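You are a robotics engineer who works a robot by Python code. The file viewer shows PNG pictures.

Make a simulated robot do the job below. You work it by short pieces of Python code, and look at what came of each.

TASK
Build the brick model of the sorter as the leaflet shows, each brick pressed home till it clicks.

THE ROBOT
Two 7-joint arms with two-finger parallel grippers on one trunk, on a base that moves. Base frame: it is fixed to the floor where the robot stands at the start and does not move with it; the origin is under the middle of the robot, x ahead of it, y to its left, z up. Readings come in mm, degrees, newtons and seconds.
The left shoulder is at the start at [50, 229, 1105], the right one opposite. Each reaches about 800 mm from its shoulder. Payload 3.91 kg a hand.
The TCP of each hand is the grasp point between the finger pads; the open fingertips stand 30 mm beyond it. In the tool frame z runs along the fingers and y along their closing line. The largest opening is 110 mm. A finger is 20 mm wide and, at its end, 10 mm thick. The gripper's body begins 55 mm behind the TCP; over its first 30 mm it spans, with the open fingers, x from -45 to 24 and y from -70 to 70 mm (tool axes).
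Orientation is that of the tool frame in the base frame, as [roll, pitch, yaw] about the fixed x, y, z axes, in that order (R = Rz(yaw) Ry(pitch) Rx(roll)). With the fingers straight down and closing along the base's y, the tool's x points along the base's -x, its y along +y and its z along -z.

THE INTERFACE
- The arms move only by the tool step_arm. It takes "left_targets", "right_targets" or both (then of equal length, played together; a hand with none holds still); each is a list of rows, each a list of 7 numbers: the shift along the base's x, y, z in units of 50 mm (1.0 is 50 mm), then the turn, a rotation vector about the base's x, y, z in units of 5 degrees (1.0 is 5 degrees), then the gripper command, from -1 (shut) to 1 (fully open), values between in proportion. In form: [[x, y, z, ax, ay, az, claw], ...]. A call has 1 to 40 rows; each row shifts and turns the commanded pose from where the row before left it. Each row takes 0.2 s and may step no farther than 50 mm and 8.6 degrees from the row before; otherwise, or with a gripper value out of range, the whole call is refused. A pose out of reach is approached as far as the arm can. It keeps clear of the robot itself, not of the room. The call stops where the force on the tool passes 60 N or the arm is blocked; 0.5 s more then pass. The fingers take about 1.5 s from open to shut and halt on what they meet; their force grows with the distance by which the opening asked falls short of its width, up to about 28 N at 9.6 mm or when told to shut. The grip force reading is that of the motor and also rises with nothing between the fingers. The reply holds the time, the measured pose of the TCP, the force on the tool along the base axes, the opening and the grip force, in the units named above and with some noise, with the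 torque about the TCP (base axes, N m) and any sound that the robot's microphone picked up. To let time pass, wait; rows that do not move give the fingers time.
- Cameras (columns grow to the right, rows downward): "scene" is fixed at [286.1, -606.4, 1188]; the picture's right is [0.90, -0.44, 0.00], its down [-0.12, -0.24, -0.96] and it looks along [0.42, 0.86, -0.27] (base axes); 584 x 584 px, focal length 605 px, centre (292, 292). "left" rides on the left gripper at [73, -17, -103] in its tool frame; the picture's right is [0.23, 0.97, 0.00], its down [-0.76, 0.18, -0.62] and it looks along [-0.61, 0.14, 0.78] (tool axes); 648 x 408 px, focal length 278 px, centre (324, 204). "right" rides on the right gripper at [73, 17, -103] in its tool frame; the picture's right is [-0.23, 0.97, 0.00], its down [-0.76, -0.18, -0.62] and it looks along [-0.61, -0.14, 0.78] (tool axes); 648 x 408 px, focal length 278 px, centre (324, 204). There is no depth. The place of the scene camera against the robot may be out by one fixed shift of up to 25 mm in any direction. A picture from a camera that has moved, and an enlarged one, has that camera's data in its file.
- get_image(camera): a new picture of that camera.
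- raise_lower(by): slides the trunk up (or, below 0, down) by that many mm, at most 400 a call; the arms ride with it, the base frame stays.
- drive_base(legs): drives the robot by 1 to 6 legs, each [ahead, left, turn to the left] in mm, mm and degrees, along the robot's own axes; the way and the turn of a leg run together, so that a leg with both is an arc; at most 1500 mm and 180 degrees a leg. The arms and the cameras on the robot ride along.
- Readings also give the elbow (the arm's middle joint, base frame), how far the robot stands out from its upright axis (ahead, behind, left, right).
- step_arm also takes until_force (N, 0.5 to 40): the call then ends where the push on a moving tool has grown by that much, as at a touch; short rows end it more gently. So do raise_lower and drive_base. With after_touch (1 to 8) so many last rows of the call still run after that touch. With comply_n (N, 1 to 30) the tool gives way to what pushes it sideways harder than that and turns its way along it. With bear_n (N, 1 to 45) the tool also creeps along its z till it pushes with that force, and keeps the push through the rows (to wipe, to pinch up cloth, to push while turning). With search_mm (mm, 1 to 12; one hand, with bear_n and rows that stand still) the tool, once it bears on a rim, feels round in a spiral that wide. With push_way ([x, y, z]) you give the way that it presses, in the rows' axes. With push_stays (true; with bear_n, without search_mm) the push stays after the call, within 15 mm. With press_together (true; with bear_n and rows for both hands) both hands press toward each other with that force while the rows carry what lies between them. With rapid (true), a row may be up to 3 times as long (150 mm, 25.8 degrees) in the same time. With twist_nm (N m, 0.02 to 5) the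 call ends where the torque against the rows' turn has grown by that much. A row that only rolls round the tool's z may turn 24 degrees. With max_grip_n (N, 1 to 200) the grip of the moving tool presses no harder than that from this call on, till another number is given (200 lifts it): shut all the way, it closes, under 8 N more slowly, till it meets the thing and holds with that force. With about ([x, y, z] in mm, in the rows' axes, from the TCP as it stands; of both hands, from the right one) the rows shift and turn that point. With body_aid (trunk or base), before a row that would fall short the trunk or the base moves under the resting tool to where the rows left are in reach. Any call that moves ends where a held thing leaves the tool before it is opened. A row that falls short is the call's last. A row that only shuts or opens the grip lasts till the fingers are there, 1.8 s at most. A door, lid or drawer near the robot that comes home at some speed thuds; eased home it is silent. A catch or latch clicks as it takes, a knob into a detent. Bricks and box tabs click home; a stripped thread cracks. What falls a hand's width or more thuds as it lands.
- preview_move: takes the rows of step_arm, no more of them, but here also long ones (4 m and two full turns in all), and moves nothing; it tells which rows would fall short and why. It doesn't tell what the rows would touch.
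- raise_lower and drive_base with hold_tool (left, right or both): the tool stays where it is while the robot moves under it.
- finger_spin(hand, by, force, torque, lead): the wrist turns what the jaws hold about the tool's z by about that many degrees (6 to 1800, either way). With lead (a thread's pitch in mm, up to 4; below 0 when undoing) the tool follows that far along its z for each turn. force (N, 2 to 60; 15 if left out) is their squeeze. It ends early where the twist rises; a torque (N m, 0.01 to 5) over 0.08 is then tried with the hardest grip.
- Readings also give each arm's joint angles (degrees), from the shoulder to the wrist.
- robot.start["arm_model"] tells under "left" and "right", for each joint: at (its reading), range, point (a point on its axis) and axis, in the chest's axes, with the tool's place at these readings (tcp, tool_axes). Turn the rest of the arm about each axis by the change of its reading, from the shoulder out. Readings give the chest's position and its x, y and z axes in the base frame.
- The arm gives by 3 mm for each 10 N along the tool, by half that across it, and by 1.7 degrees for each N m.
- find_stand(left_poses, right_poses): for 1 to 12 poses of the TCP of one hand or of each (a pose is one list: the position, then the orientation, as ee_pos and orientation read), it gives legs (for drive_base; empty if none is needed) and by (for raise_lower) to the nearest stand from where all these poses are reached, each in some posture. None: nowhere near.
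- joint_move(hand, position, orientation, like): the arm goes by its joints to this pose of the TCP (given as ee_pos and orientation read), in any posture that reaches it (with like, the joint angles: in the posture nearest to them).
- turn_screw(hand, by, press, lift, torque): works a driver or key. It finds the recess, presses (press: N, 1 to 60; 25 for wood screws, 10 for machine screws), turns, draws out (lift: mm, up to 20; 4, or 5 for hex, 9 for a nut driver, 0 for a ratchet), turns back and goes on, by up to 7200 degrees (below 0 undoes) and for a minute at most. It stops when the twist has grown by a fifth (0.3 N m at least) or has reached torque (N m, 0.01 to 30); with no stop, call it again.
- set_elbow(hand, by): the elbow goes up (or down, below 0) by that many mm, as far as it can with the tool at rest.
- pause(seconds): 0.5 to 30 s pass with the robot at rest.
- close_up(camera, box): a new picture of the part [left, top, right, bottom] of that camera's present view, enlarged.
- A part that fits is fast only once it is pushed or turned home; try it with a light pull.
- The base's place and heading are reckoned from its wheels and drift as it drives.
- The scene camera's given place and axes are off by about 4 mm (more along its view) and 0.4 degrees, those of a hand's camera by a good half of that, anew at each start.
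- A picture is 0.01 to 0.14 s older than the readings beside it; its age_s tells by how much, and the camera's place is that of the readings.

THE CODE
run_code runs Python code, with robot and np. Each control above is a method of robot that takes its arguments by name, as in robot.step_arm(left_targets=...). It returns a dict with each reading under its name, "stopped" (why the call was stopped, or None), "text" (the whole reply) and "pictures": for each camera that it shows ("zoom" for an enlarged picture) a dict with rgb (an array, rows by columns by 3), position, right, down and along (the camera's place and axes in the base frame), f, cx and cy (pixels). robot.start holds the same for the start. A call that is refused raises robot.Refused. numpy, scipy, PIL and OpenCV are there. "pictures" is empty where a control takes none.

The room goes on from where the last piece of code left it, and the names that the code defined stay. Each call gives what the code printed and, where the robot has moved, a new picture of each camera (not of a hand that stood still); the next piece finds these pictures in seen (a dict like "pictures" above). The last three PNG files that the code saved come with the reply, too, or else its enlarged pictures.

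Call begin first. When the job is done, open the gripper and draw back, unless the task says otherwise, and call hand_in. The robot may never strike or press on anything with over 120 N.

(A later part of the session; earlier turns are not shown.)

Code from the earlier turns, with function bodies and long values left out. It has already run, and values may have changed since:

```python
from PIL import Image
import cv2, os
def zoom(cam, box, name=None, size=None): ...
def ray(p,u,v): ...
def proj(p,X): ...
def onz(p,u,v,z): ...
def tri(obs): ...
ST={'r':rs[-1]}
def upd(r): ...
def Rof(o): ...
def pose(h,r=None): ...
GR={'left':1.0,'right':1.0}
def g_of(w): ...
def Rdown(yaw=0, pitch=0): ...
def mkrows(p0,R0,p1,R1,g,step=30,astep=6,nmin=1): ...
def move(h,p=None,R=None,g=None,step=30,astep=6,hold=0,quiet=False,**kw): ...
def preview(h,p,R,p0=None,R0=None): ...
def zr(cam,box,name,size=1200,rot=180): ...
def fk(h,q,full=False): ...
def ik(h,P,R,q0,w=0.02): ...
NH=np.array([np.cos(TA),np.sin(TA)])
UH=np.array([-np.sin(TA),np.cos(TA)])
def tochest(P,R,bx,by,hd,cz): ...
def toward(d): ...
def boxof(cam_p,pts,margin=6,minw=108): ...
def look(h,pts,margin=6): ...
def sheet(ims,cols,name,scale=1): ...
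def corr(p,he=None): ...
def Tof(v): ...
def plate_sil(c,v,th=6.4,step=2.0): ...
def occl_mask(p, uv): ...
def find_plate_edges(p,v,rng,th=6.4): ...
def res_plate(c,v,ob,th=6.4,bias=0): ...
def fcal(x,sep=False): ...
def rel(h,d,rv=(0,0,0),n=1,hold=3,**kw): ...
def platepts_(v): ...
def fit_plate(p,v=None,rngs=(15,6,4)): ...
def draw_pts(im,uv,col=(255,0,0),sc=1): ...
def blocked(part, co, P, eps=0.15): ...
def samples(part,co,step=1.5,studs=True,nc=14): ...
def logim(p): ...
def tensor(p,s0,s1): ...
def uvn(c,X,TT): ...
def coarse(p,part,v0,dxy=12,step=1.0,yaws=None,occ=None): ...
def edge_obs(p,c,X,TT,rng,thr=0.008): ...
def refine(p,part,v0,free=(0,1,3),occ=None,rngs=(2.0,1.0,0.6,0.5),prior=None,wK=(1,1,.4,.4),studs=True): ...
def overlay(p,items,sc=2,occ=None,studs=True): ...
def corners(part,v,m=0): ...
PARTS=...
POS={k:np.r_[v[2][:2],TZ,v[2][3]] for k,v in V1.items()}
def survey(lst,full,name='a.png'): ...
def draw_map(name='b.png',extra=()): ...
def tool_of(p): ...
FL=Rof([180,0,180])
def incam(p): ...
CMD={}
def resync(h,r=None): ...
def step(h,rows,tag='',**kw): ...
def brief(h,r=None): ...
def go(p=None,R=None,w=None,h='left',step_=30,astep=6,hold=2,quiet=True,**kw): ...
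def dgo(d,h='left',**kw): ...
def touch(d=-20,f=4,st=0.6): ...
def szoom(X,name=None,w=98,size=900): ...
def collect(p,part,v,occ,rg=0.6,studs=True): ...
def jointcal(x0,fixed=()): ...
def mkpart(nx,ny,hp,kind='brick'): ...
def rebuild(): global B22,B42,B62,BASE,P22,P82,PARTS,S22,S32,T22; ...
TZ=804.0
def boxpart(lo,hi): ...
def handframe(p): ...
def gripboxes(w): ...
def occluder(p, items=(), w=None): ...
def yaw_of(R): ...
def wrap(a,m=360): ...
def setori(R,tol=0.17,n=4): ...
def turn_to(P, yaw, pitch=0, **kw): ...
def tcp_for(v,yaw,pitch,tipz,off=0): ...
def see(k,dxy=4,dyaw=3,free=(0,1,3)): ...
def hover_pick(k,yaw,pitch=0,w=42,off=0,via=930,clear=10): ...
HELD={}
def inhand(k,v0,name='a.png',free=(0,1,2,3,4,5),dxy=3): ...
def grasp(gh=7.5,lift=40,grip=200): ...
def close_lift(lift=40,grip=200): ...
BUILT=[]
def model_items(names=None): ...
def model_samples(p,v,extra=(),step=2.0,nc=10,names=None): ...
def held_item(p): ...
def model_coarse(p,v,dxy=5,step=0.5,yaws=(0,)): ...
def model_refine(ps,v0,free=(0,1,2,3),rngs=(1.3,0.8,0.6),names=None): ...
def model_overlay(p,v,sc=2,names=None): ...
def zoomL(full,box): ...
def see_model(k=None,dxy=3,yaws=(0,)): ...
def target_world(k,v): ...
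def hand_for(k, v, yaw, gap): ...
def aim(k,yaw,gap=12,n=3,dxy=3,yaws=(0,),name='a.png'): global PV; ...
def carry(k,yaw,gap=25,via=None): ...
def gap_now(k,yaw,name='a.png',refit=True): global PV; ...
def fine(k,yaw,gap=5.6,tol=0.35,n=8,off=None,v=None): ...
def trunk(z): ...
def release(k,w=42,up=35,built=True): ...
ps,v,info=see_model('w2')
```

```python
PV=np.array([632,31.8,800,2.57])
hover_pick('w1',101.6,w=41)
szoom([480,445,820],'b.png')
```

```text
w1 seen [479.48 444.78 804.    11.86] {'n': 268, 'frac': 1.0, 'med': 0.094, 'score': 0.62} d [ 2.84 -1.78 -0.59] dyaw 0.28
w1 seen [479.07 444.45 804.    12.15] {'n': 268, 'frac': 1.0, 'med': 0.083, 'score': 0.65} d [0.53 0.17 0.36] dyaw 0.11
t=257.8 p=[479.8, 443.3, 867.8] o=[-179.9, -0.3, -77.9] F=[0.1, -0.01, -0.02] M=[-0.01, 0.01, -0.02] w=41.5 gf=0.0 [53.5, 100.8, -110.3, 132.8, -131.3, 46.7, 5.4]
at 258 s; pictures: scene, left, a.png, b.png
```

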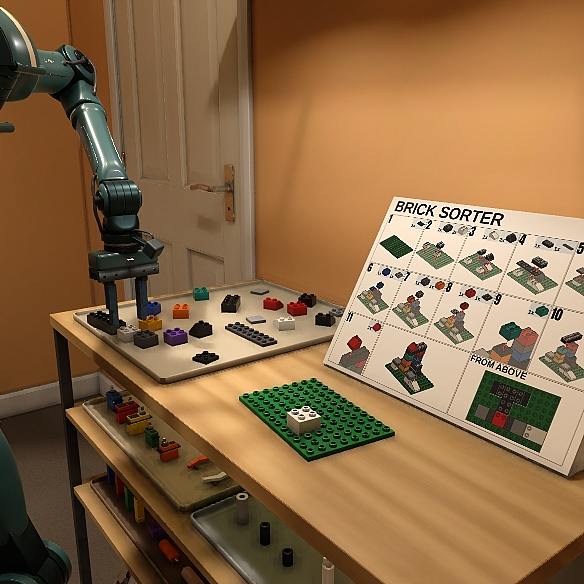

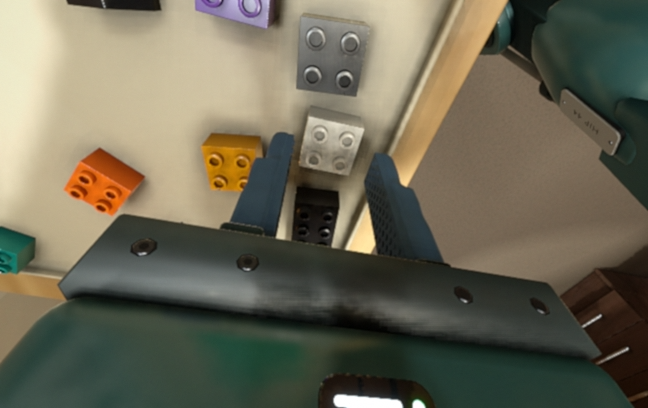

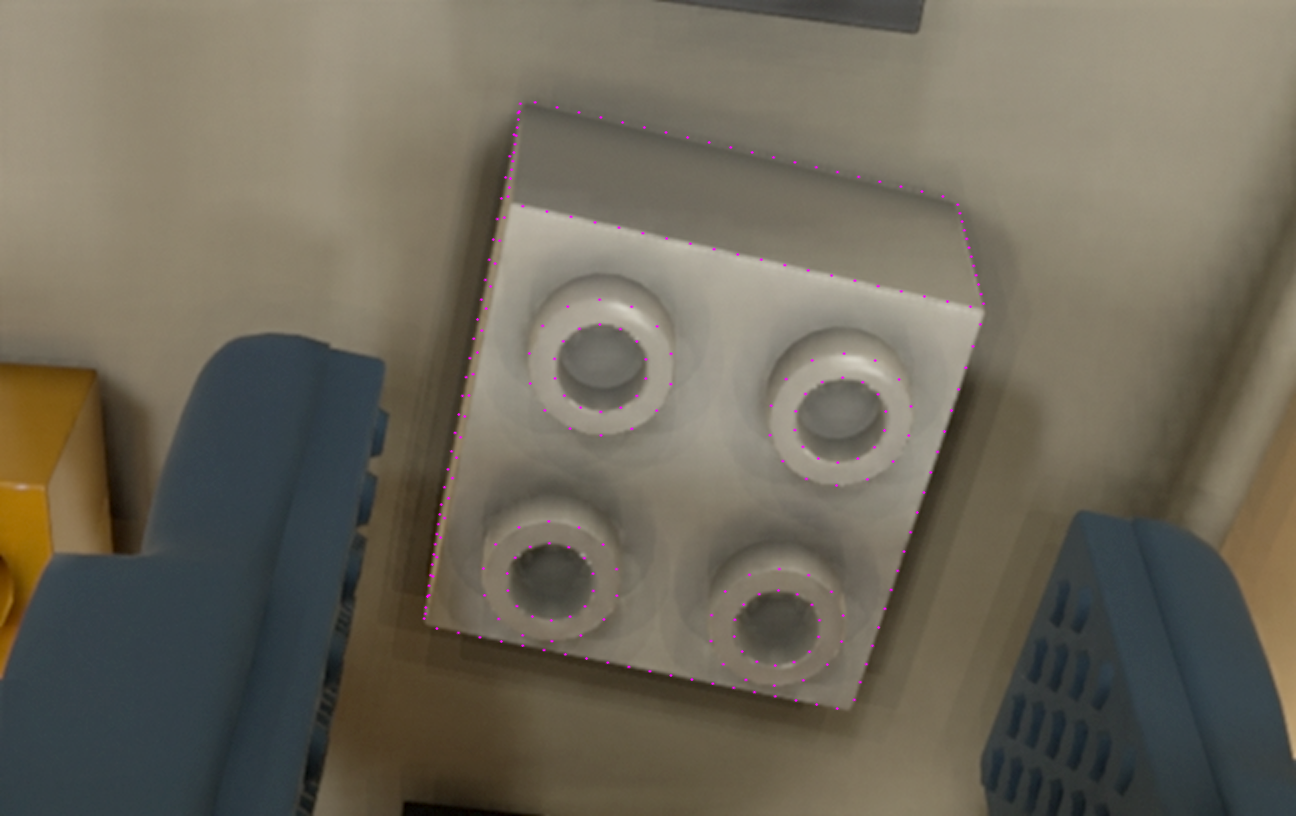

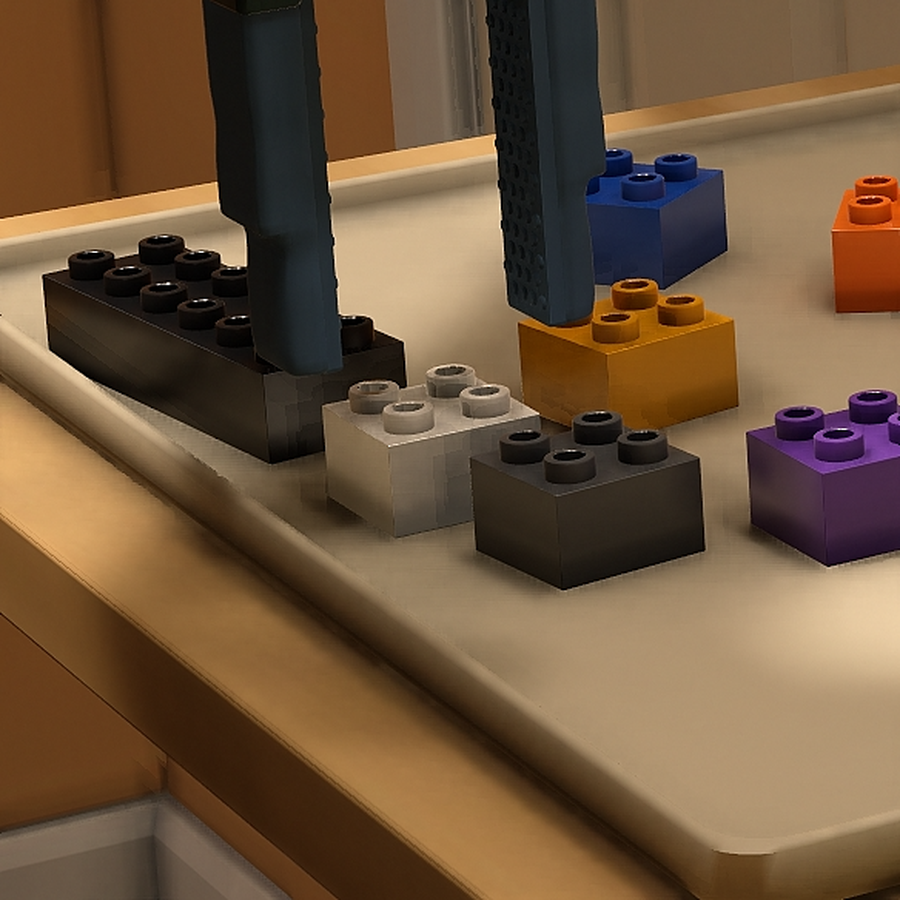

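```python
def inhand(k,v0,name='a.png',free=(0,1,2,3,4,5),dxy=3):
    part=PARTS[k]
    r=robot.get_image(camera='left'); full=dict(r['pictures']['left'],hand='left')
    z=zoomL(full,boxof(corr(incam(full)),corners(part,v0,3),2))
    p=incam(z); occ=occluder(p); v=np.array(v0,float)
    if dxy: v,s=coarse(p,part,v,dxy,0.4,None,occ)
    v,info=refine(p,part,v,[f for f in free if f<4],occ,rngs=(1.5,1.0,0.6),prior=np.array([0,0,0.1,0,0,0]))
    v,info=refine(p,part,v,free,occ,rngs=(0.8,0.6,0.4),prior=np.array([0,0,0.1,0,0.2,0.1]))
    if name: Image.fromarray(overlay(p,[(part,v)],2,occ)).save(name)
    return v,info
def flatten():
    # small fitted tilts are taken as nil; a real one is kept
    v=HELD['v']; HELD['tilt']=v[4:].copy(); v[4]=0
    if abs(v[5])<1.2: v[5]=0
grasp(8); flatten()
print(preview('left',*hand_for('w1',PV,2.5,80)))
carry('w1',2.5)
d,dr=aim('w1',2.5,gap=10,n=2,dxy=6,yaws=(-1,-.5,0,.5,1),name='b.png')
```

```text
closed t=261.1 p=[480.2, 443.1, 842.8] o=[-179.6, 0.2, -78.0] F=[-0.08, -0.17, -0.04] M=[0.04, 0.01, -0.01] w=30.5 gf=28.2
lifted t=263.1 p=[480.9, 444.4, 882.5] o=[-179.6, 0.2, -78.0] F=[0.04, -0.1, 0.12] M=[-0.03, -0.02, -0.01] w=30.5 gf=27.5
in hand [  1.42   0.   -38.8  -90.     0.     0.2 ] -> [  0.43  -0.37 -37.78 -89.93   0.08  -0.72] {'n': 205, 'frac': 1.0, 'med': 0.053}
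every row is in reach
carried t=268.9 p=[595.4, 95.7, 868.0] o=[179.9, -0.4, -177.7] F=[0.25, -0.3, -0.08] M=[-0.02, -0.01, 0.02] w=30.5 gf=28.0 [67.7, 36.9, -94.7, 88.3, -107.6, 71.8, -87.0]
plate [630.3   30.14 800.38   2.61] {'n': 1830, 'frac': 0.98, 'ne': 445, 'mede': 0.077, 'med': 0.105, 'score': 0.66} d [ -0.16  -0.71 -13.46] dr [-0.08 -0.4   0.24]
plate [631.52  30.62 800.27   2.64] {'n': 1668, 'frac': 0.98, 'ne': 443, 'mede': 0.087, 'med': 0.11, 'score': 0.66} d [-0.52  0.66 -0.2 ] dr [ 0.2   0.01 -0.34]
at 270 s; pictures: scene, left, a.png, b.png
```

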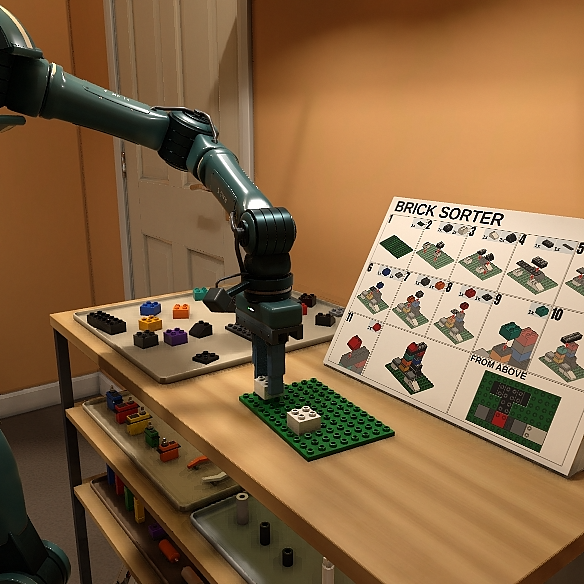

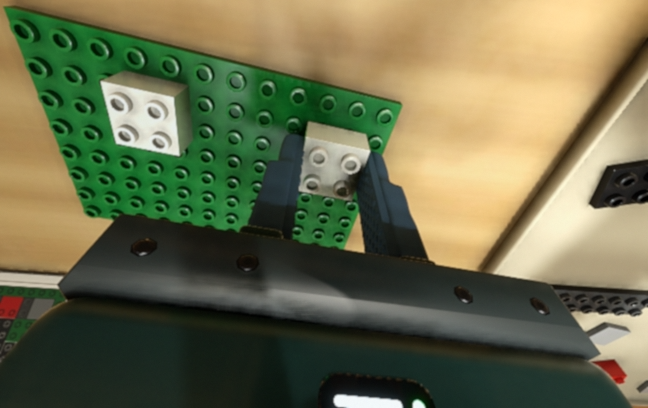

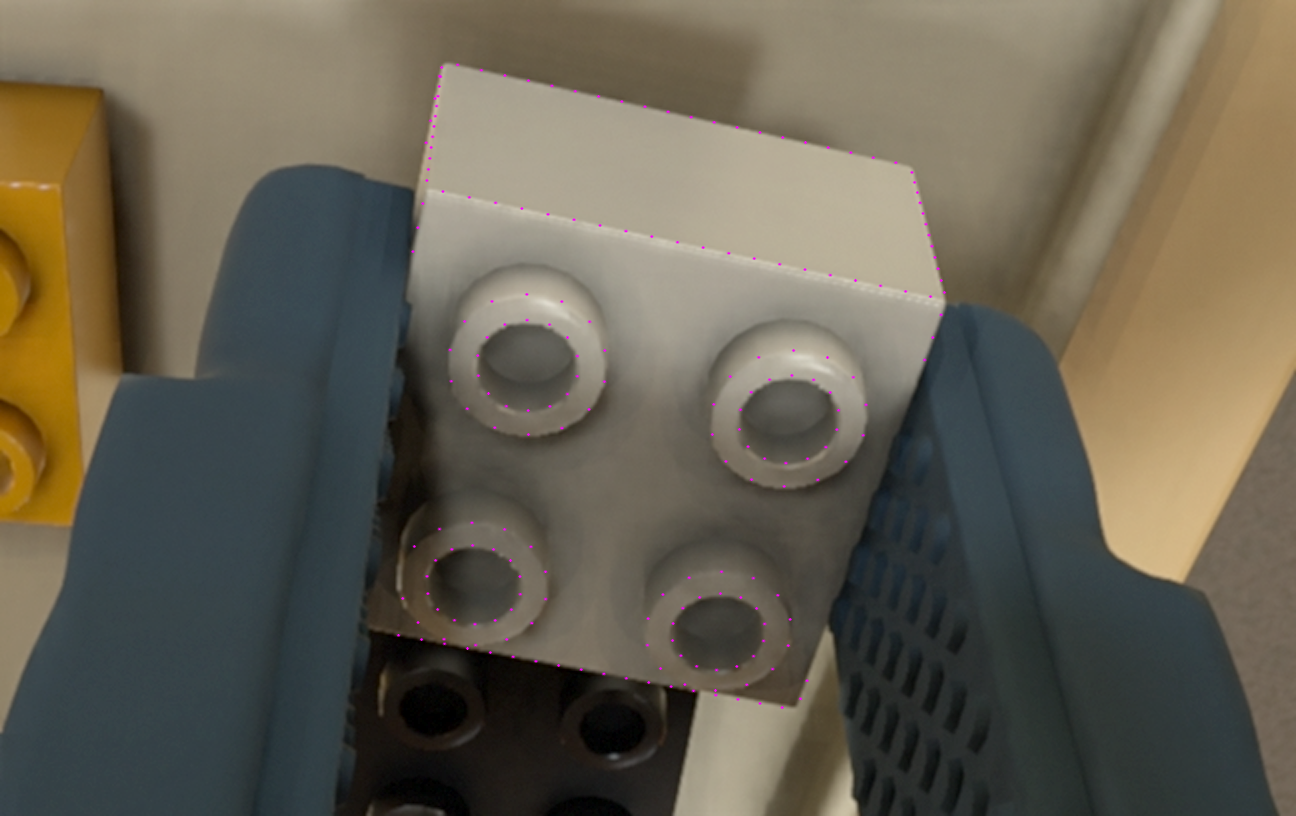

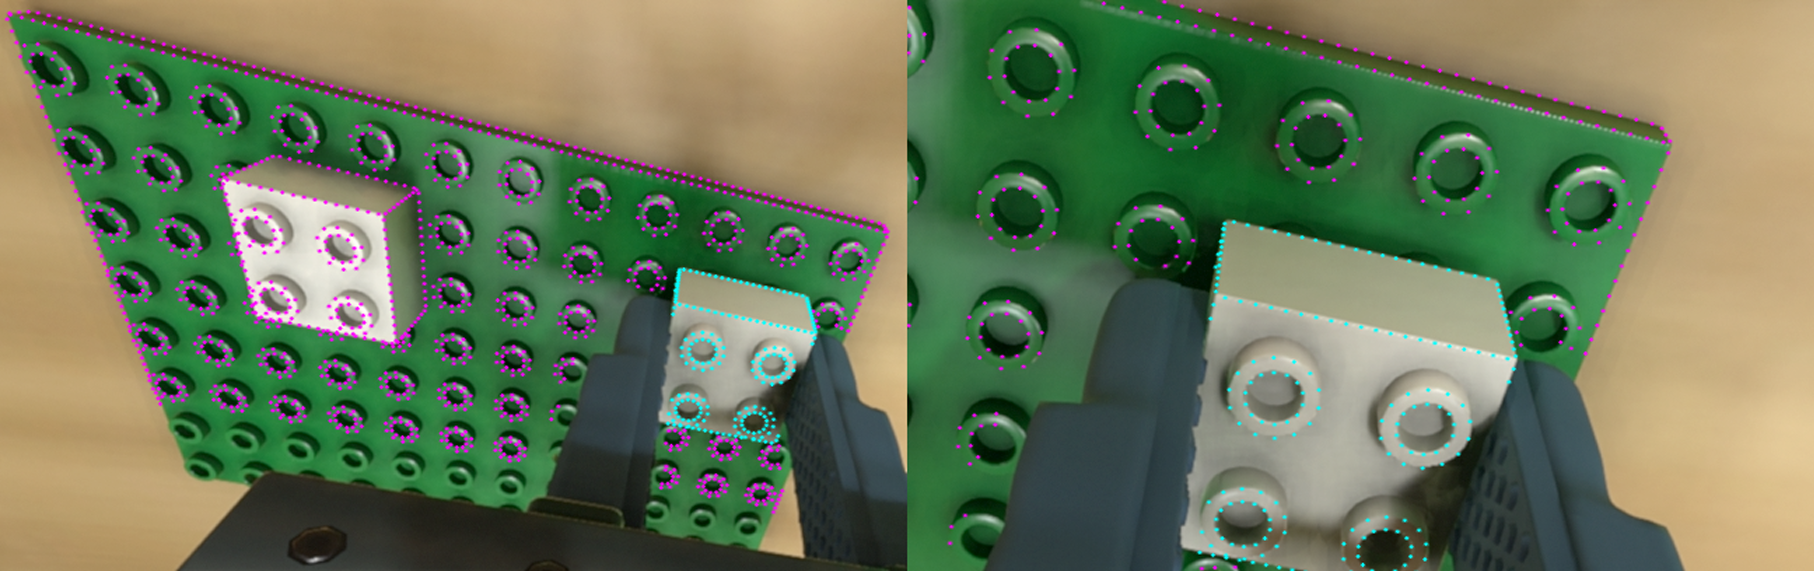

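```python
def gap_now(k,yaw,name='a.png',refit=True,quiet=False):
    global PV
    if refit:
        v0=HELD['v'].copy(); v,info=inhand(k,v0,None,dxy=0); HELD['v']=v; flatten()
        print('   in hand',v.round(2),'tilt',HELD['tilt'].round(2),info['med'],info['frac'])
    ps,v,info=see_model(k,2); P,R=hand_for(k,v,yaw,0); tp,Rt=tool_of(ps[0]); Rp,_=Tof(v)
    if info['score']<0.15 or info['mede']>0.25:
        sheet([model_overlay(p,v,1) for p in ps],2,'a.png',1.4); raise RuntimeError(f'poor plate fit {v} {info}')
    RH,tH=handframe(ps[0]); off=Rp.T@(RH@HELD['v'][:3]+tH-target_world(k,v)[1]); dr=np.degrees((Rt*R.inv()).as_rotvec()); ST['dr']=dr
    print('   off seat',off.round(2),'dr',dr.round(2),'plate',v.round(2),info['mede'],info['score'])
    PV=np.r_[v[:2],800,v[3]]
    if name: sheet([model_overlay(p,v,1) for p in ps],2,name,1.4)
    return off,v
def clicked(r): return 'click' in r['text']
def enter(k,yaw,tol=0.35,gap=5.6,F=7):
    seat=np.mean(ST['aims'],0)
    r=go(seat+[0,0,gap+0.8],step_=2,hold=2,until_force=5)
    off,v=gap_now(k,yaw,None); off,v=fine(k,yaw,gap,tol,off=off,v=v)
    r=step('left',[[0]*6+[-1]]*8,bear_n=F); print('entered',brief('left')); ST['click']=clicked(r)
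    off,v=gap_now(k,yaw); return off
def press(k,yaw,Fs=(12,16,22,28)):
    for F in Fs:
        if ST['click']: break
        r=step('left',[[0]*6+[-1]]*8,bear_n=F); print('press',F,brief('left')); ST['click']=clicked(r)
        off,v=gap_now(k,yaw)
        if off[2]>3.6 and F>=16: print('not entering'); break
    return ST['click']
off=enter('w1',2.5)
if off[2]<3.5 and press('w1',2.5):
    release('w1'); ps,v,info=see_model('w1'); print(v,info); sheet([model_overlay(p,v,1) for p in ps],2,'a.png',1.4)
```

```text
in hand [  0.35  -0.35 -37.75 -89.97   0.     0.  ] tilt [ 0.09 -0.44] 0.038 1.0
   off seat [-0.53 -0.    7.48] dr [-0.18 -0.04  0.19] plate [629.85  29.78 801.1    2.55] 0.09 0.64
   off seat [0.87 0.42 5.48] dr [-0.18 -0.01  0.2 ] plate [631.75  30.64 800.26   2.63] 0.082 0.67
   off seat [-0.63 -0.05  5.6 ] dr [-0.05  0.01  0.23] plate [631.26  31.12 800.36   2.61] 0.095 0.68
   off seat [-0.57 -0.03  5.61] dr [-0.05  0.01  0.23] plate [631.3   31.09 800.34   2.61] 0.098 0.67
   off seat [0.93 0.42 5.54] dr [-0.15  0.02  0.22] plate [631.28  30.97 800.97   2.58] 0.084 0.64
   off seat [-0.28  0.09  5.44] dr [-0.22 -0.01  0.18] plate [632.12  31.88 800.29   2.66] 0.093 0.67
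entered t=277.1 p=[593.8, 93.8, 847.9] o=[-179.9, 0.1, -177.2] F=[-0.28, 1.89, 5.91] M=[0.08, -0.02, 0.0] w=30.5 gf=28.3
   in hand [  0.4   -0.3  -37.81 -89.93   0.     0.  ] tilt [ 0.14 -0.46] 0.037 1.0
   off seat [0.12 0.06 2.89] dr [-0.15 -0.09  0.03] plate [631.64  30.5  800.29   2.84] 0.089 0.67
  >>  ['heard: click']
press 12 t=278.9 p=[596.6, 92.9, 844.6] o=[-179.8, 0.0, -177.1] F=[-0.77, 2.59, 9.55] M=[0.18, 0.05, 0.01] w=30.5 gf=27.5
   in hand [  0.46  -0.25 -37.89 -89.9    0.     0.  ] tilt [ 0.23 -0.49] 0.036 1.0
   off seat [ 0.16  0.1  -0.06] dr [-0.15  0.    0.05] plate [631.36  29.46 801.14   2.86] 0.088 0.64
eased t=280.8 p=[596.1, 94.6, 844.9] o=[-179.9, 0.0, -177.1] F=[-0.07, 0.57, 2.86] M=[-0.03, 0.0, 0.07] w=30.5 gf=27.9
opened t=281.9 p=[596.1, 94.6, 845.0] o=[-179.8, 0.0, -177.1] F=[-0.1, 0.05, -0.02] M=[-0.02, -0.04, 0.01] w=42.7 gf=0.1
raised t=283.3 p=[595.9, 93.8, 864.9] o=[-179.9, 0.1, -177.1] F=[-0.6, 0.2, 0.0] M=[-0.01, 0.02, -0.01] w=42.7 gf=0.1
[631.827  29.865 800.672   2.833] {'n': 2583, 'frac': 0.98, 'ne': 746, 'mede': 0.086, 'med': 0.109, 'score': 0.64}
at 284 s; pictures: scene, left, a.png
```

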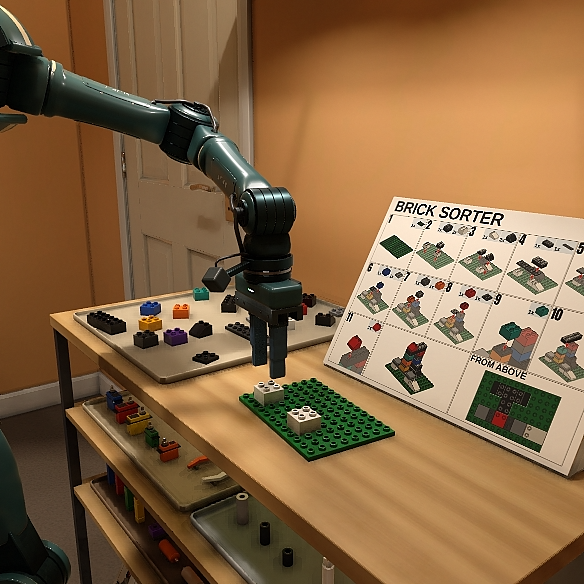

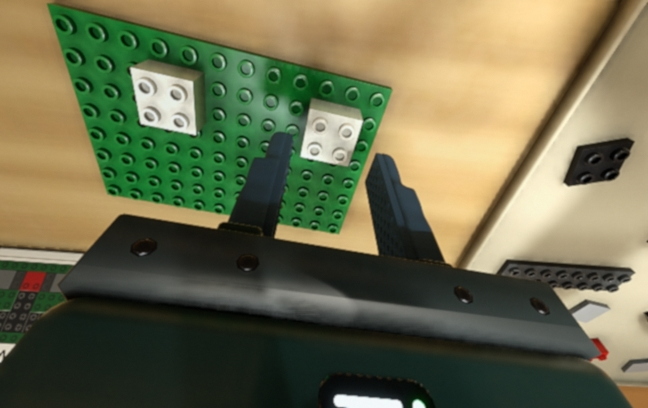

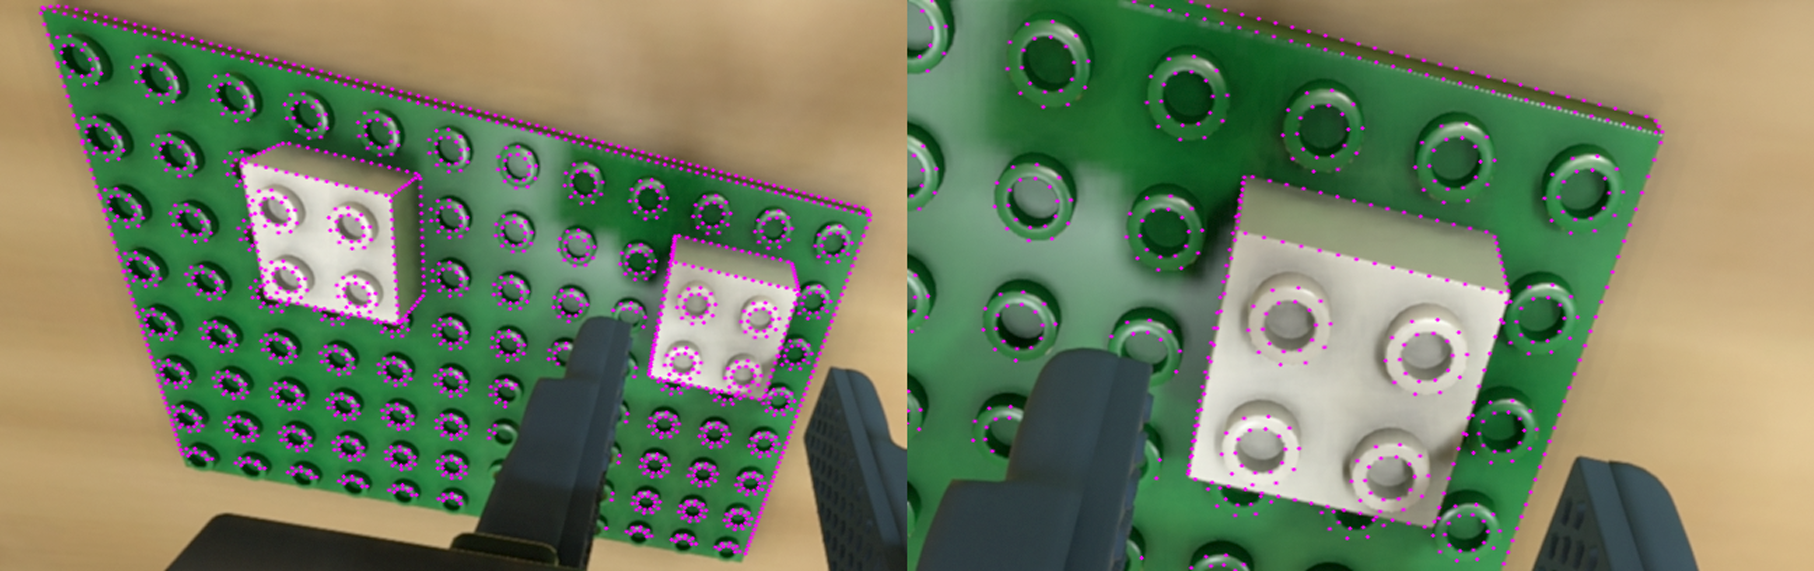

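```python
def fine(k,yaw,gap=5.6,tol=0.45,n=10,off=None,v=None):
    for it in range(n):
        if off is None: off,v=gap_now(k,yaw,None,refit=False)
        if np.linalg.norm(off[:2])<tol+0.03*it and off[2]>gap-1.1: return off,v
        Rp,_=Tof(v); d=-Rp@np.r_[off[:2],0]*(0.75 if it<2 else 0.55); d[2]=gap-off[2]
        if abs(d[2])<0.6: d[2]=0
        step('left',[list(d/50)+[0,0,0,GR['left']]]+[[0]*6+[GR['left']]]*3); off=None
    return gap_now(k,yaw,None,refit=False)
def trunk(z,safe=930):
    by=z-ST['r']['chest position'][2]; p=CMD['left'][0]
    if by<0 and p[2]+by<safe: go([p[0],p[1],safe-by])
    r=upd(robot.raise_lower(by=float(by))); resync('left'); resync('right'); print('trunk',r['chest position'],r['stopped'],r['left_ee_pos'])
def wall_n(P,R):
    pts=[[x,y,z] for x in(-47,26) for y in(-75,75) for z in(-55,-130)]+[[x,y,30] for x in(-10,10) for y in(-32,32)]+[[x,y,-240] for x in(-55,55) for y in(-55,55)]+[[95,y,-110] for y in(-40,0)]
    X=R.apply(pts)+P; return (X[:,:2]@NH).max().round(0), X[:,2].min().round(1)
trunk(1105)
for k,yaw,pitch in (('blk',43.5,30),('blk',43.5,35),('gp',6.3,20),('t2',28.7,16),('bs2',40.3,0),('red',-2.8,0),('rs',32.7,0)):
    for tz in (40,10):
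        P=tcp_for(POS[k],yaw,pitch,tz); print(k,pitch,P.round(0),wall_n(P,Rdown(yaw,pitch)),preview('left',P,Rdown(yaw,pitch)))
```

```text
trunk [113.1, 224.2, 1105.8] None [596.2, 96.2, 927.3]
blk 30 [867. 484. 870.] (np.float64(990.0), np.float64(839.0)) every row is in reach
blk 30 [867. 484. 840.] (np.float64(990.0), np.float64(809.0)) every row is in reach
blk 35 [865. 483. 869.] (np.float64(983.0), np.float64(838.3)) every row is in reach
blk 35 [865. 483. 839.] (np.float64(983.0), np.float64(808.3)) every row is in reach
gp 20 [892. 403. 872.] (np.float64(979.0), np.float64(840.6)) every row is in reach
gp 20 [892. 403. 842.] (np.float64(979.0), np.float64(810.6)) every row is in reach
t2 16 [817. 631. 873.] (np.float64(967.0), np.float64(841.2)) every row is in reach
t2 16 [817. 631. 843.] (np.float64(967.0), np.float64(811.2)) every row is in reach
bs2 0 [847. 362. 874.] (np.float64(975.0), np.float64(844.0)) every row is in reach
bs2 0 [847. 362. 844.] (np.float64(975.0), np.float64(814.0)) every row is in reach
red 0 [828. 448. 874.] (np.float64(959.0), np.float64(844.0)) every row is in reach
red 0 [828. 448. 844.] (np.float64(959.0), np.float64(814.0)) every row is in reach
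rs 0 [802. 509. 874.] (np.float64(950.0), np.float64(844.0)) every row is in reach
rs 0 [802. 509. 844.] (np.float64(950.0), np.float64(814.0)) every row is in reach
at 288 s; pictures: scene, right, left
```

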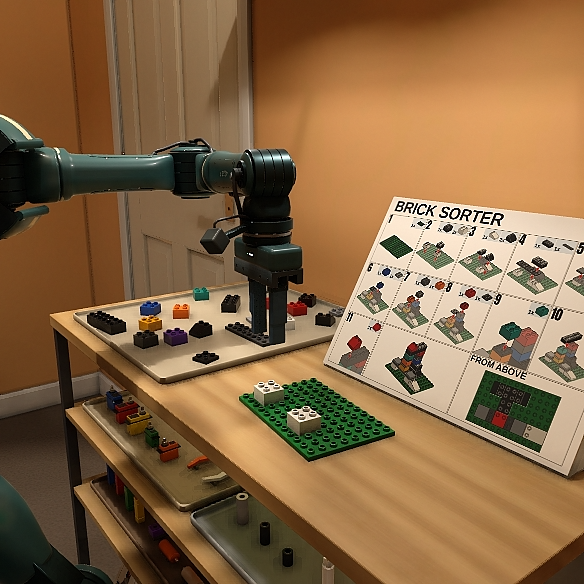

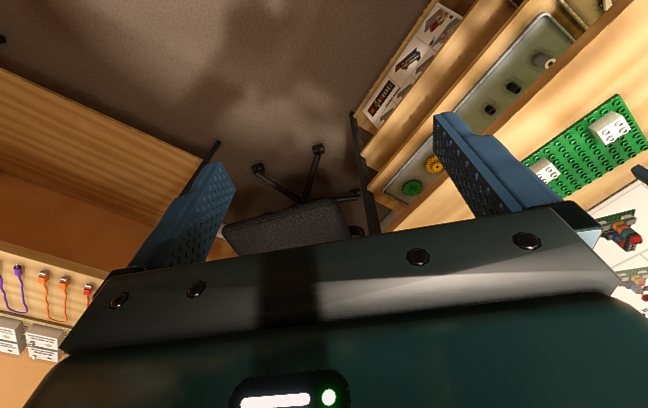

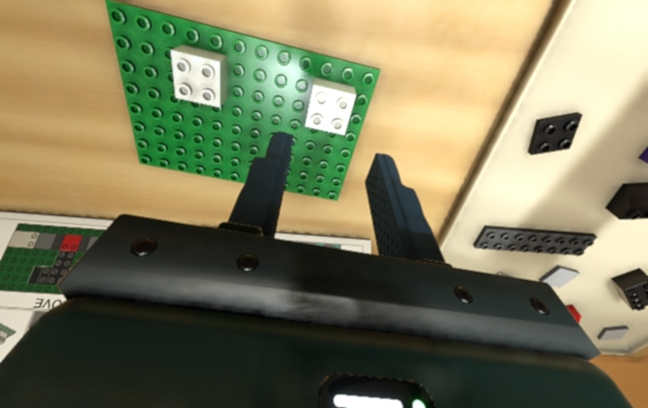

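```python
GR['left']=g_of(42)
go([680,330,940],Rdown(20,0),hold=0)
P=tcp_for(POS['blk'],43.5,35,70)-np.r_[NH,0]*55
go(P,Rdown(43.5,35),hold=3,quiet=False)
full=dict(robot.get_image(camera='left')['pictures']['left'],hand='left',read=ST['r']); c=corr(full)
p=zoomL(full,[60,0,460,252]); c=corr(p)
im=cv2.resize(p['rgb'],None,fx=2,fy=2)
for n,col in((980,(0,255,0)),(1000,(255,0,0)),(1020,(0,0,255))):
    draw_pts(im,proj(c,[np.r_[n*NH+u*UH,800] for u in np.arange(200,620,3)]),col,2)
Image.fromarray(im).save('a.png')
```

```text
t=293.0 p=[812.1, 475.5, 894.8] o=[180.0, 35.1, -136.2] F=[0.31, 0.23, -0.34] M=[-0.01, -0.02, 0.0] w=42.7 gf=0.0
at 293 s; pictures: scene, left, a.png
```

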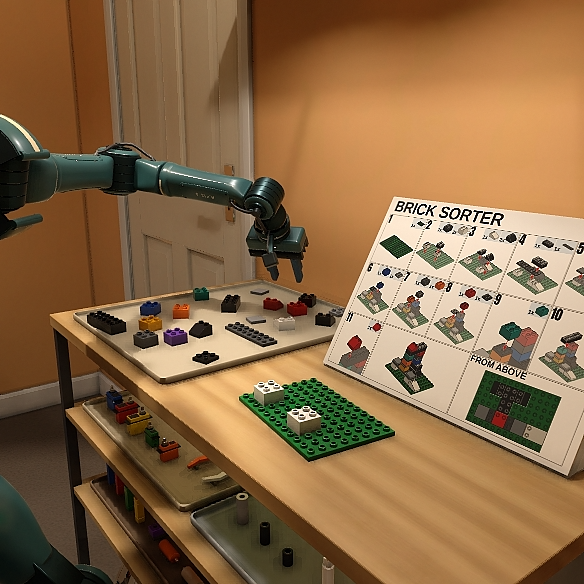

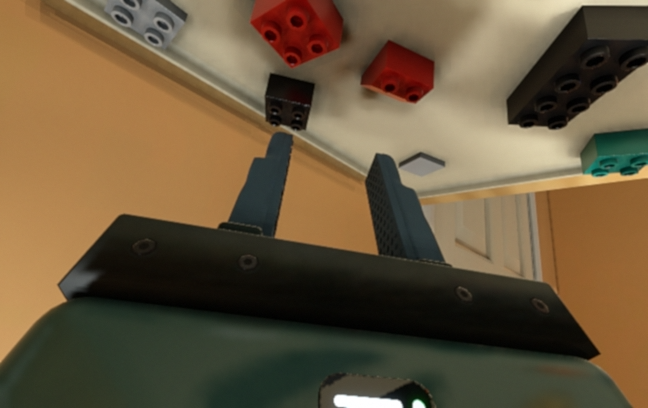

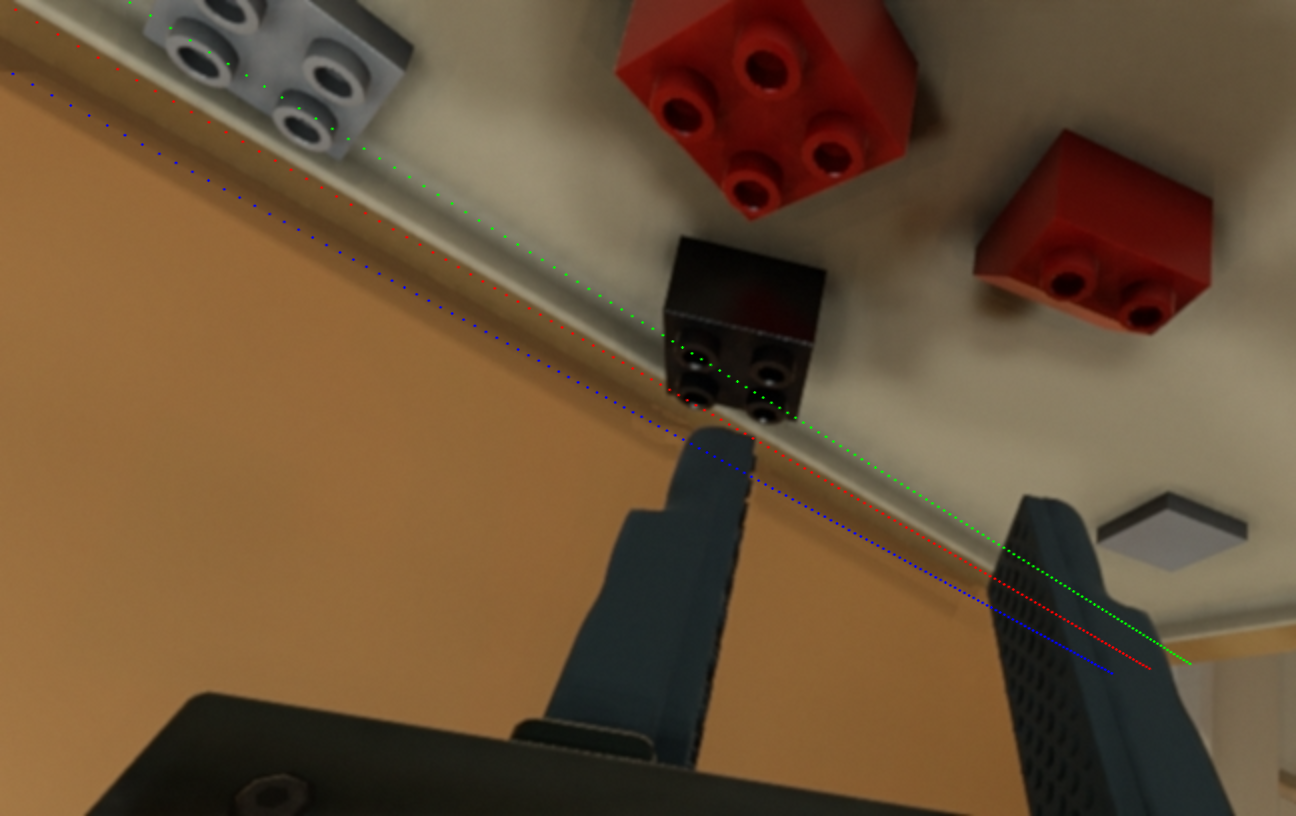

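```python
P=tcp_for(POS['blk'],43.5,30,45)
go(P,Rdown(43.5,30),step_=8,until_force=6,quiet=False)
hover_pick('blk',43.5,30,w=42,clear=6)
szoom([878,495,820],'b.png')
```

```text
t=295.9 p=[866.3, 483.5, 876.7] o=[-179.7, 30.3, -136.2] F=[0.04, 0.28, -0.02] M=[-0.01, 0.0, 0.03] w=42.7 gf=0.0
blk seen [873.36 494.52 804.    44.  ] {'n': 256, 'frac': 1.0, 'med': 0.061, 'score': 0.69} d [-1.7  -0.49 -1.61] dyaw 0.9
blk seen [873.99 494.4  804.    43.94] {'n': 256, 'frac': 1.0, 'med': 0.075, 'score': 0.73} d [-0.88 -0.3  -0.41] dyaw -0.13
blk seen [874.12 495.08 804.    43.96] {'n': 256, 'frac': 1.0, 'med': 0.064, 'score': 0.76} d [ 0.31 -0.44 -0.33] dyaw -0.14
t=298.6 p=[863.7, 484.8, 864.8] o=[179.8, 30.0, -136.0] F=[-0.08, 0.06, -0.05] M=[0.0, -0.01, 0.03] w=42.7 gf=0.2 [75.5, 75.3, -86.6, 73.1, -121.0, 74.1, -95.1]
at 299 s; pictures: scene, left, a.png, b.png
```

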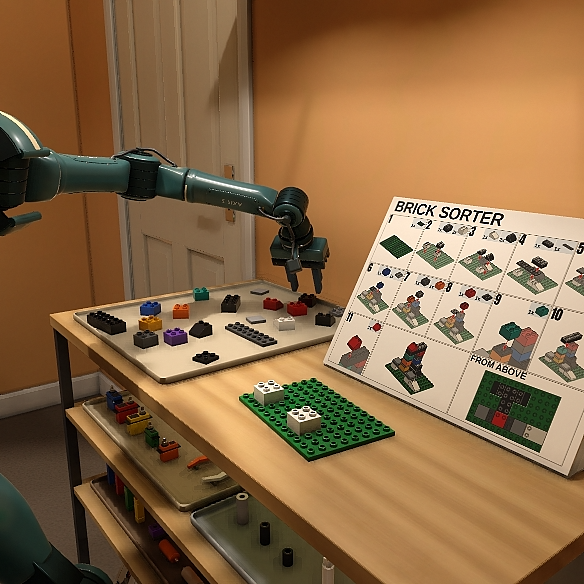

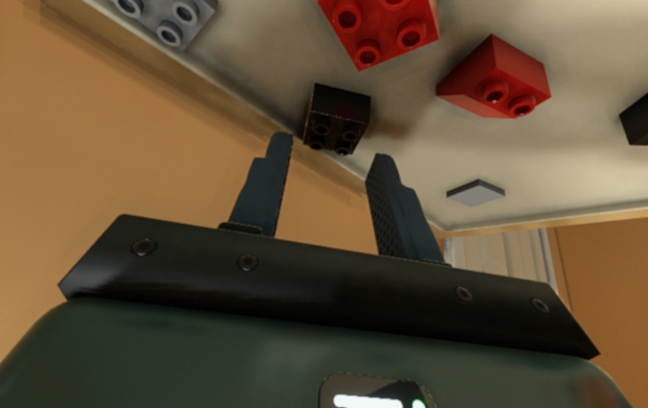

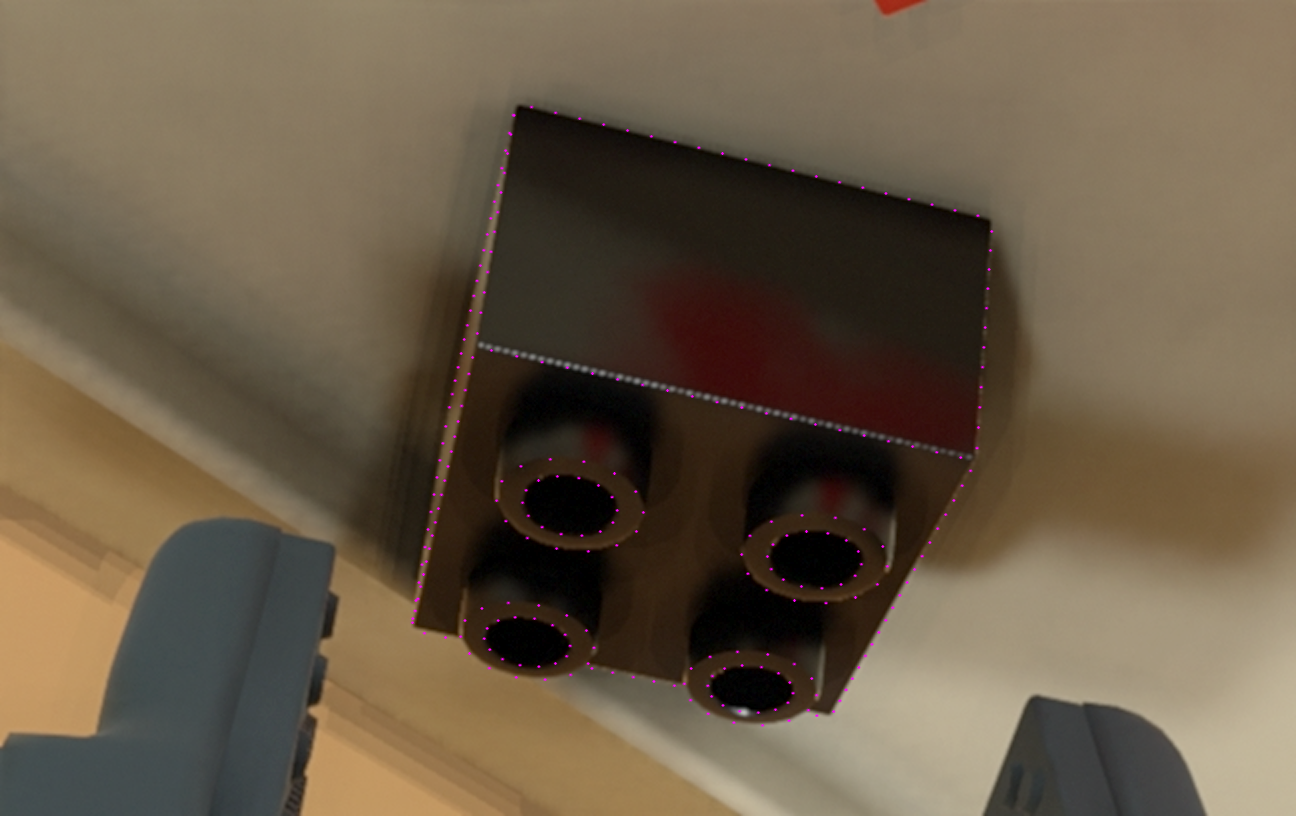

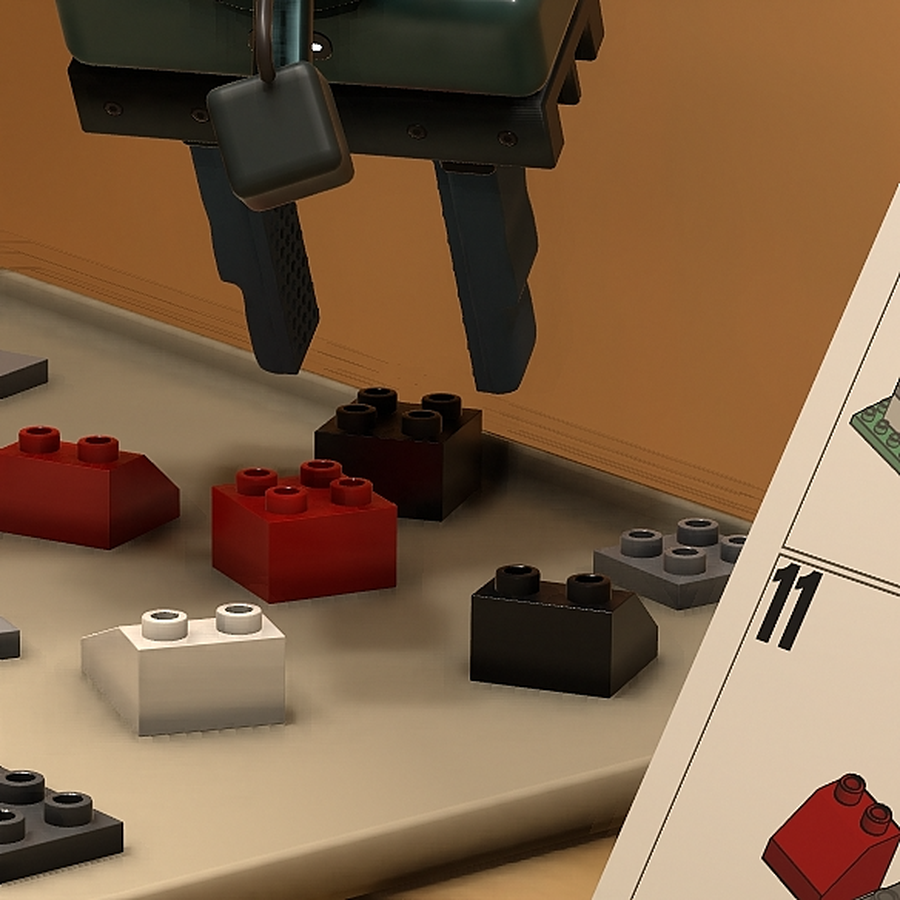

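```python
def stage(k,xy,yaw,pitch,w=42,via=925):
    Rb,tb=Tof(HELD['v']); pit=HELD['v'][5] if abs(HELD['v'][5]-pitch)<8 else pitch
    R=Rdown(yaw,pit); RH=(R*FL.inv()).as_matrix(); P=np.r_[xy,TZ]-RH@tb
    p0=CMD['left'][0]; go([p0[0]-25,p0[1]-5,via],hold=0); go([P[0],P[1],via],R,hold=0); go(P+[0,0,5],R,step_=15,hold=2)
    r=dgo([0,0,-9],step_=0.5,hold=0,until_force=3); print('set down at',r['left_ee_pos'],'expected z',P[2].round(1))
    if not r['stopped']: raise RuntimeError('no touch')
    GR['left']=g_of(w); r=step('left',[[0]*6+[GR['left']]]*4); resync('left'); print('opened',brief('left'))
    POS[k]=np.r_[xy,TZ,yaw+round(HELD['v'][3]/90)*90]; HELD.clear()
    step('left',[[0,0,0.1,0,0,0,GR['left']]]*4+[[0]*6+[GR['left']]]); resync('left'); dgo([0,0,20],step_=15,hold=1)
grasp(9)
stage('blk',[618,330],10,30)
hover_pick('blk',10,0)
```

```text
closed t=302.0 p=[863.3, 482.9, 840.9] o=[-179.6, 30.3, -135.6] F=[0.15, 0.2, 0.05] M=[-0.02, -0.05, 0.02] w=30.3 gf=28.0
lifted t=304.1 p=[862.3, 484.1, 879.3] o=[-179.6, 30.3, -135.6] F=[-0.03, -0.02, 0.06] M=[0.01, -0.01, 0.01] w=30.3 gf=27.9
in hand [ -4.59   0.   -40.05   0.     0.    30.3 ] -> [ -4.11  -0.13 -40.06   0.18   0.38  29.83] {'n': 177, 'frac': 0.98, 'med': 0.071}
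  >>  ["stopped in row 16 (left hand): the force on the tool changed by as much as was asked; the commanded pose now lies on the row's line, as far along as the tool got"]
t=312.8 p=[602.4, 326.2, 840.0] o=[-179.8, 29.8, -170.1] F=[-0.1, 0.1, 0.4] M=[-0.02, -0.01, 0.01] w=30.3 gf=27.4 STOP:stopped in row 16 (left hand): the force on the tool changed by as much as was asked; the commanded pose now lies on the row's line, as far along as the tool got
set down at [602.4, 326.2, 840.0] expected z 840.8
opened t=313.9 p=[602.5, 326.3, 840.0] o=[-179.8, 29.8, -170.1] F=[0.23, 0.05, 0.02] M=[0.0, 0.0, -0.01] w=42.4 gf=0.0
blk seen [618.94 329.72 804.     9.92] {'n': 265, 'frac': 0.99, 'med': 0.055, 'score': 0.7} d [ 0.29 -0.8   0.22] dyaw -0.26
t=319.7 p=[617.5, 330.3, 866.4] o=[-180.0, 0.3, -169.9] F=[0.04, -0.12, -0.35] M=[-0.01, 0.01, -0.01] w=42.4 gf=0.0 [66.5, 85.4, -76.5, 120.7, -96.9, 82.4, -98.5]
at 320 s; pictures: scene, left, a.png
```

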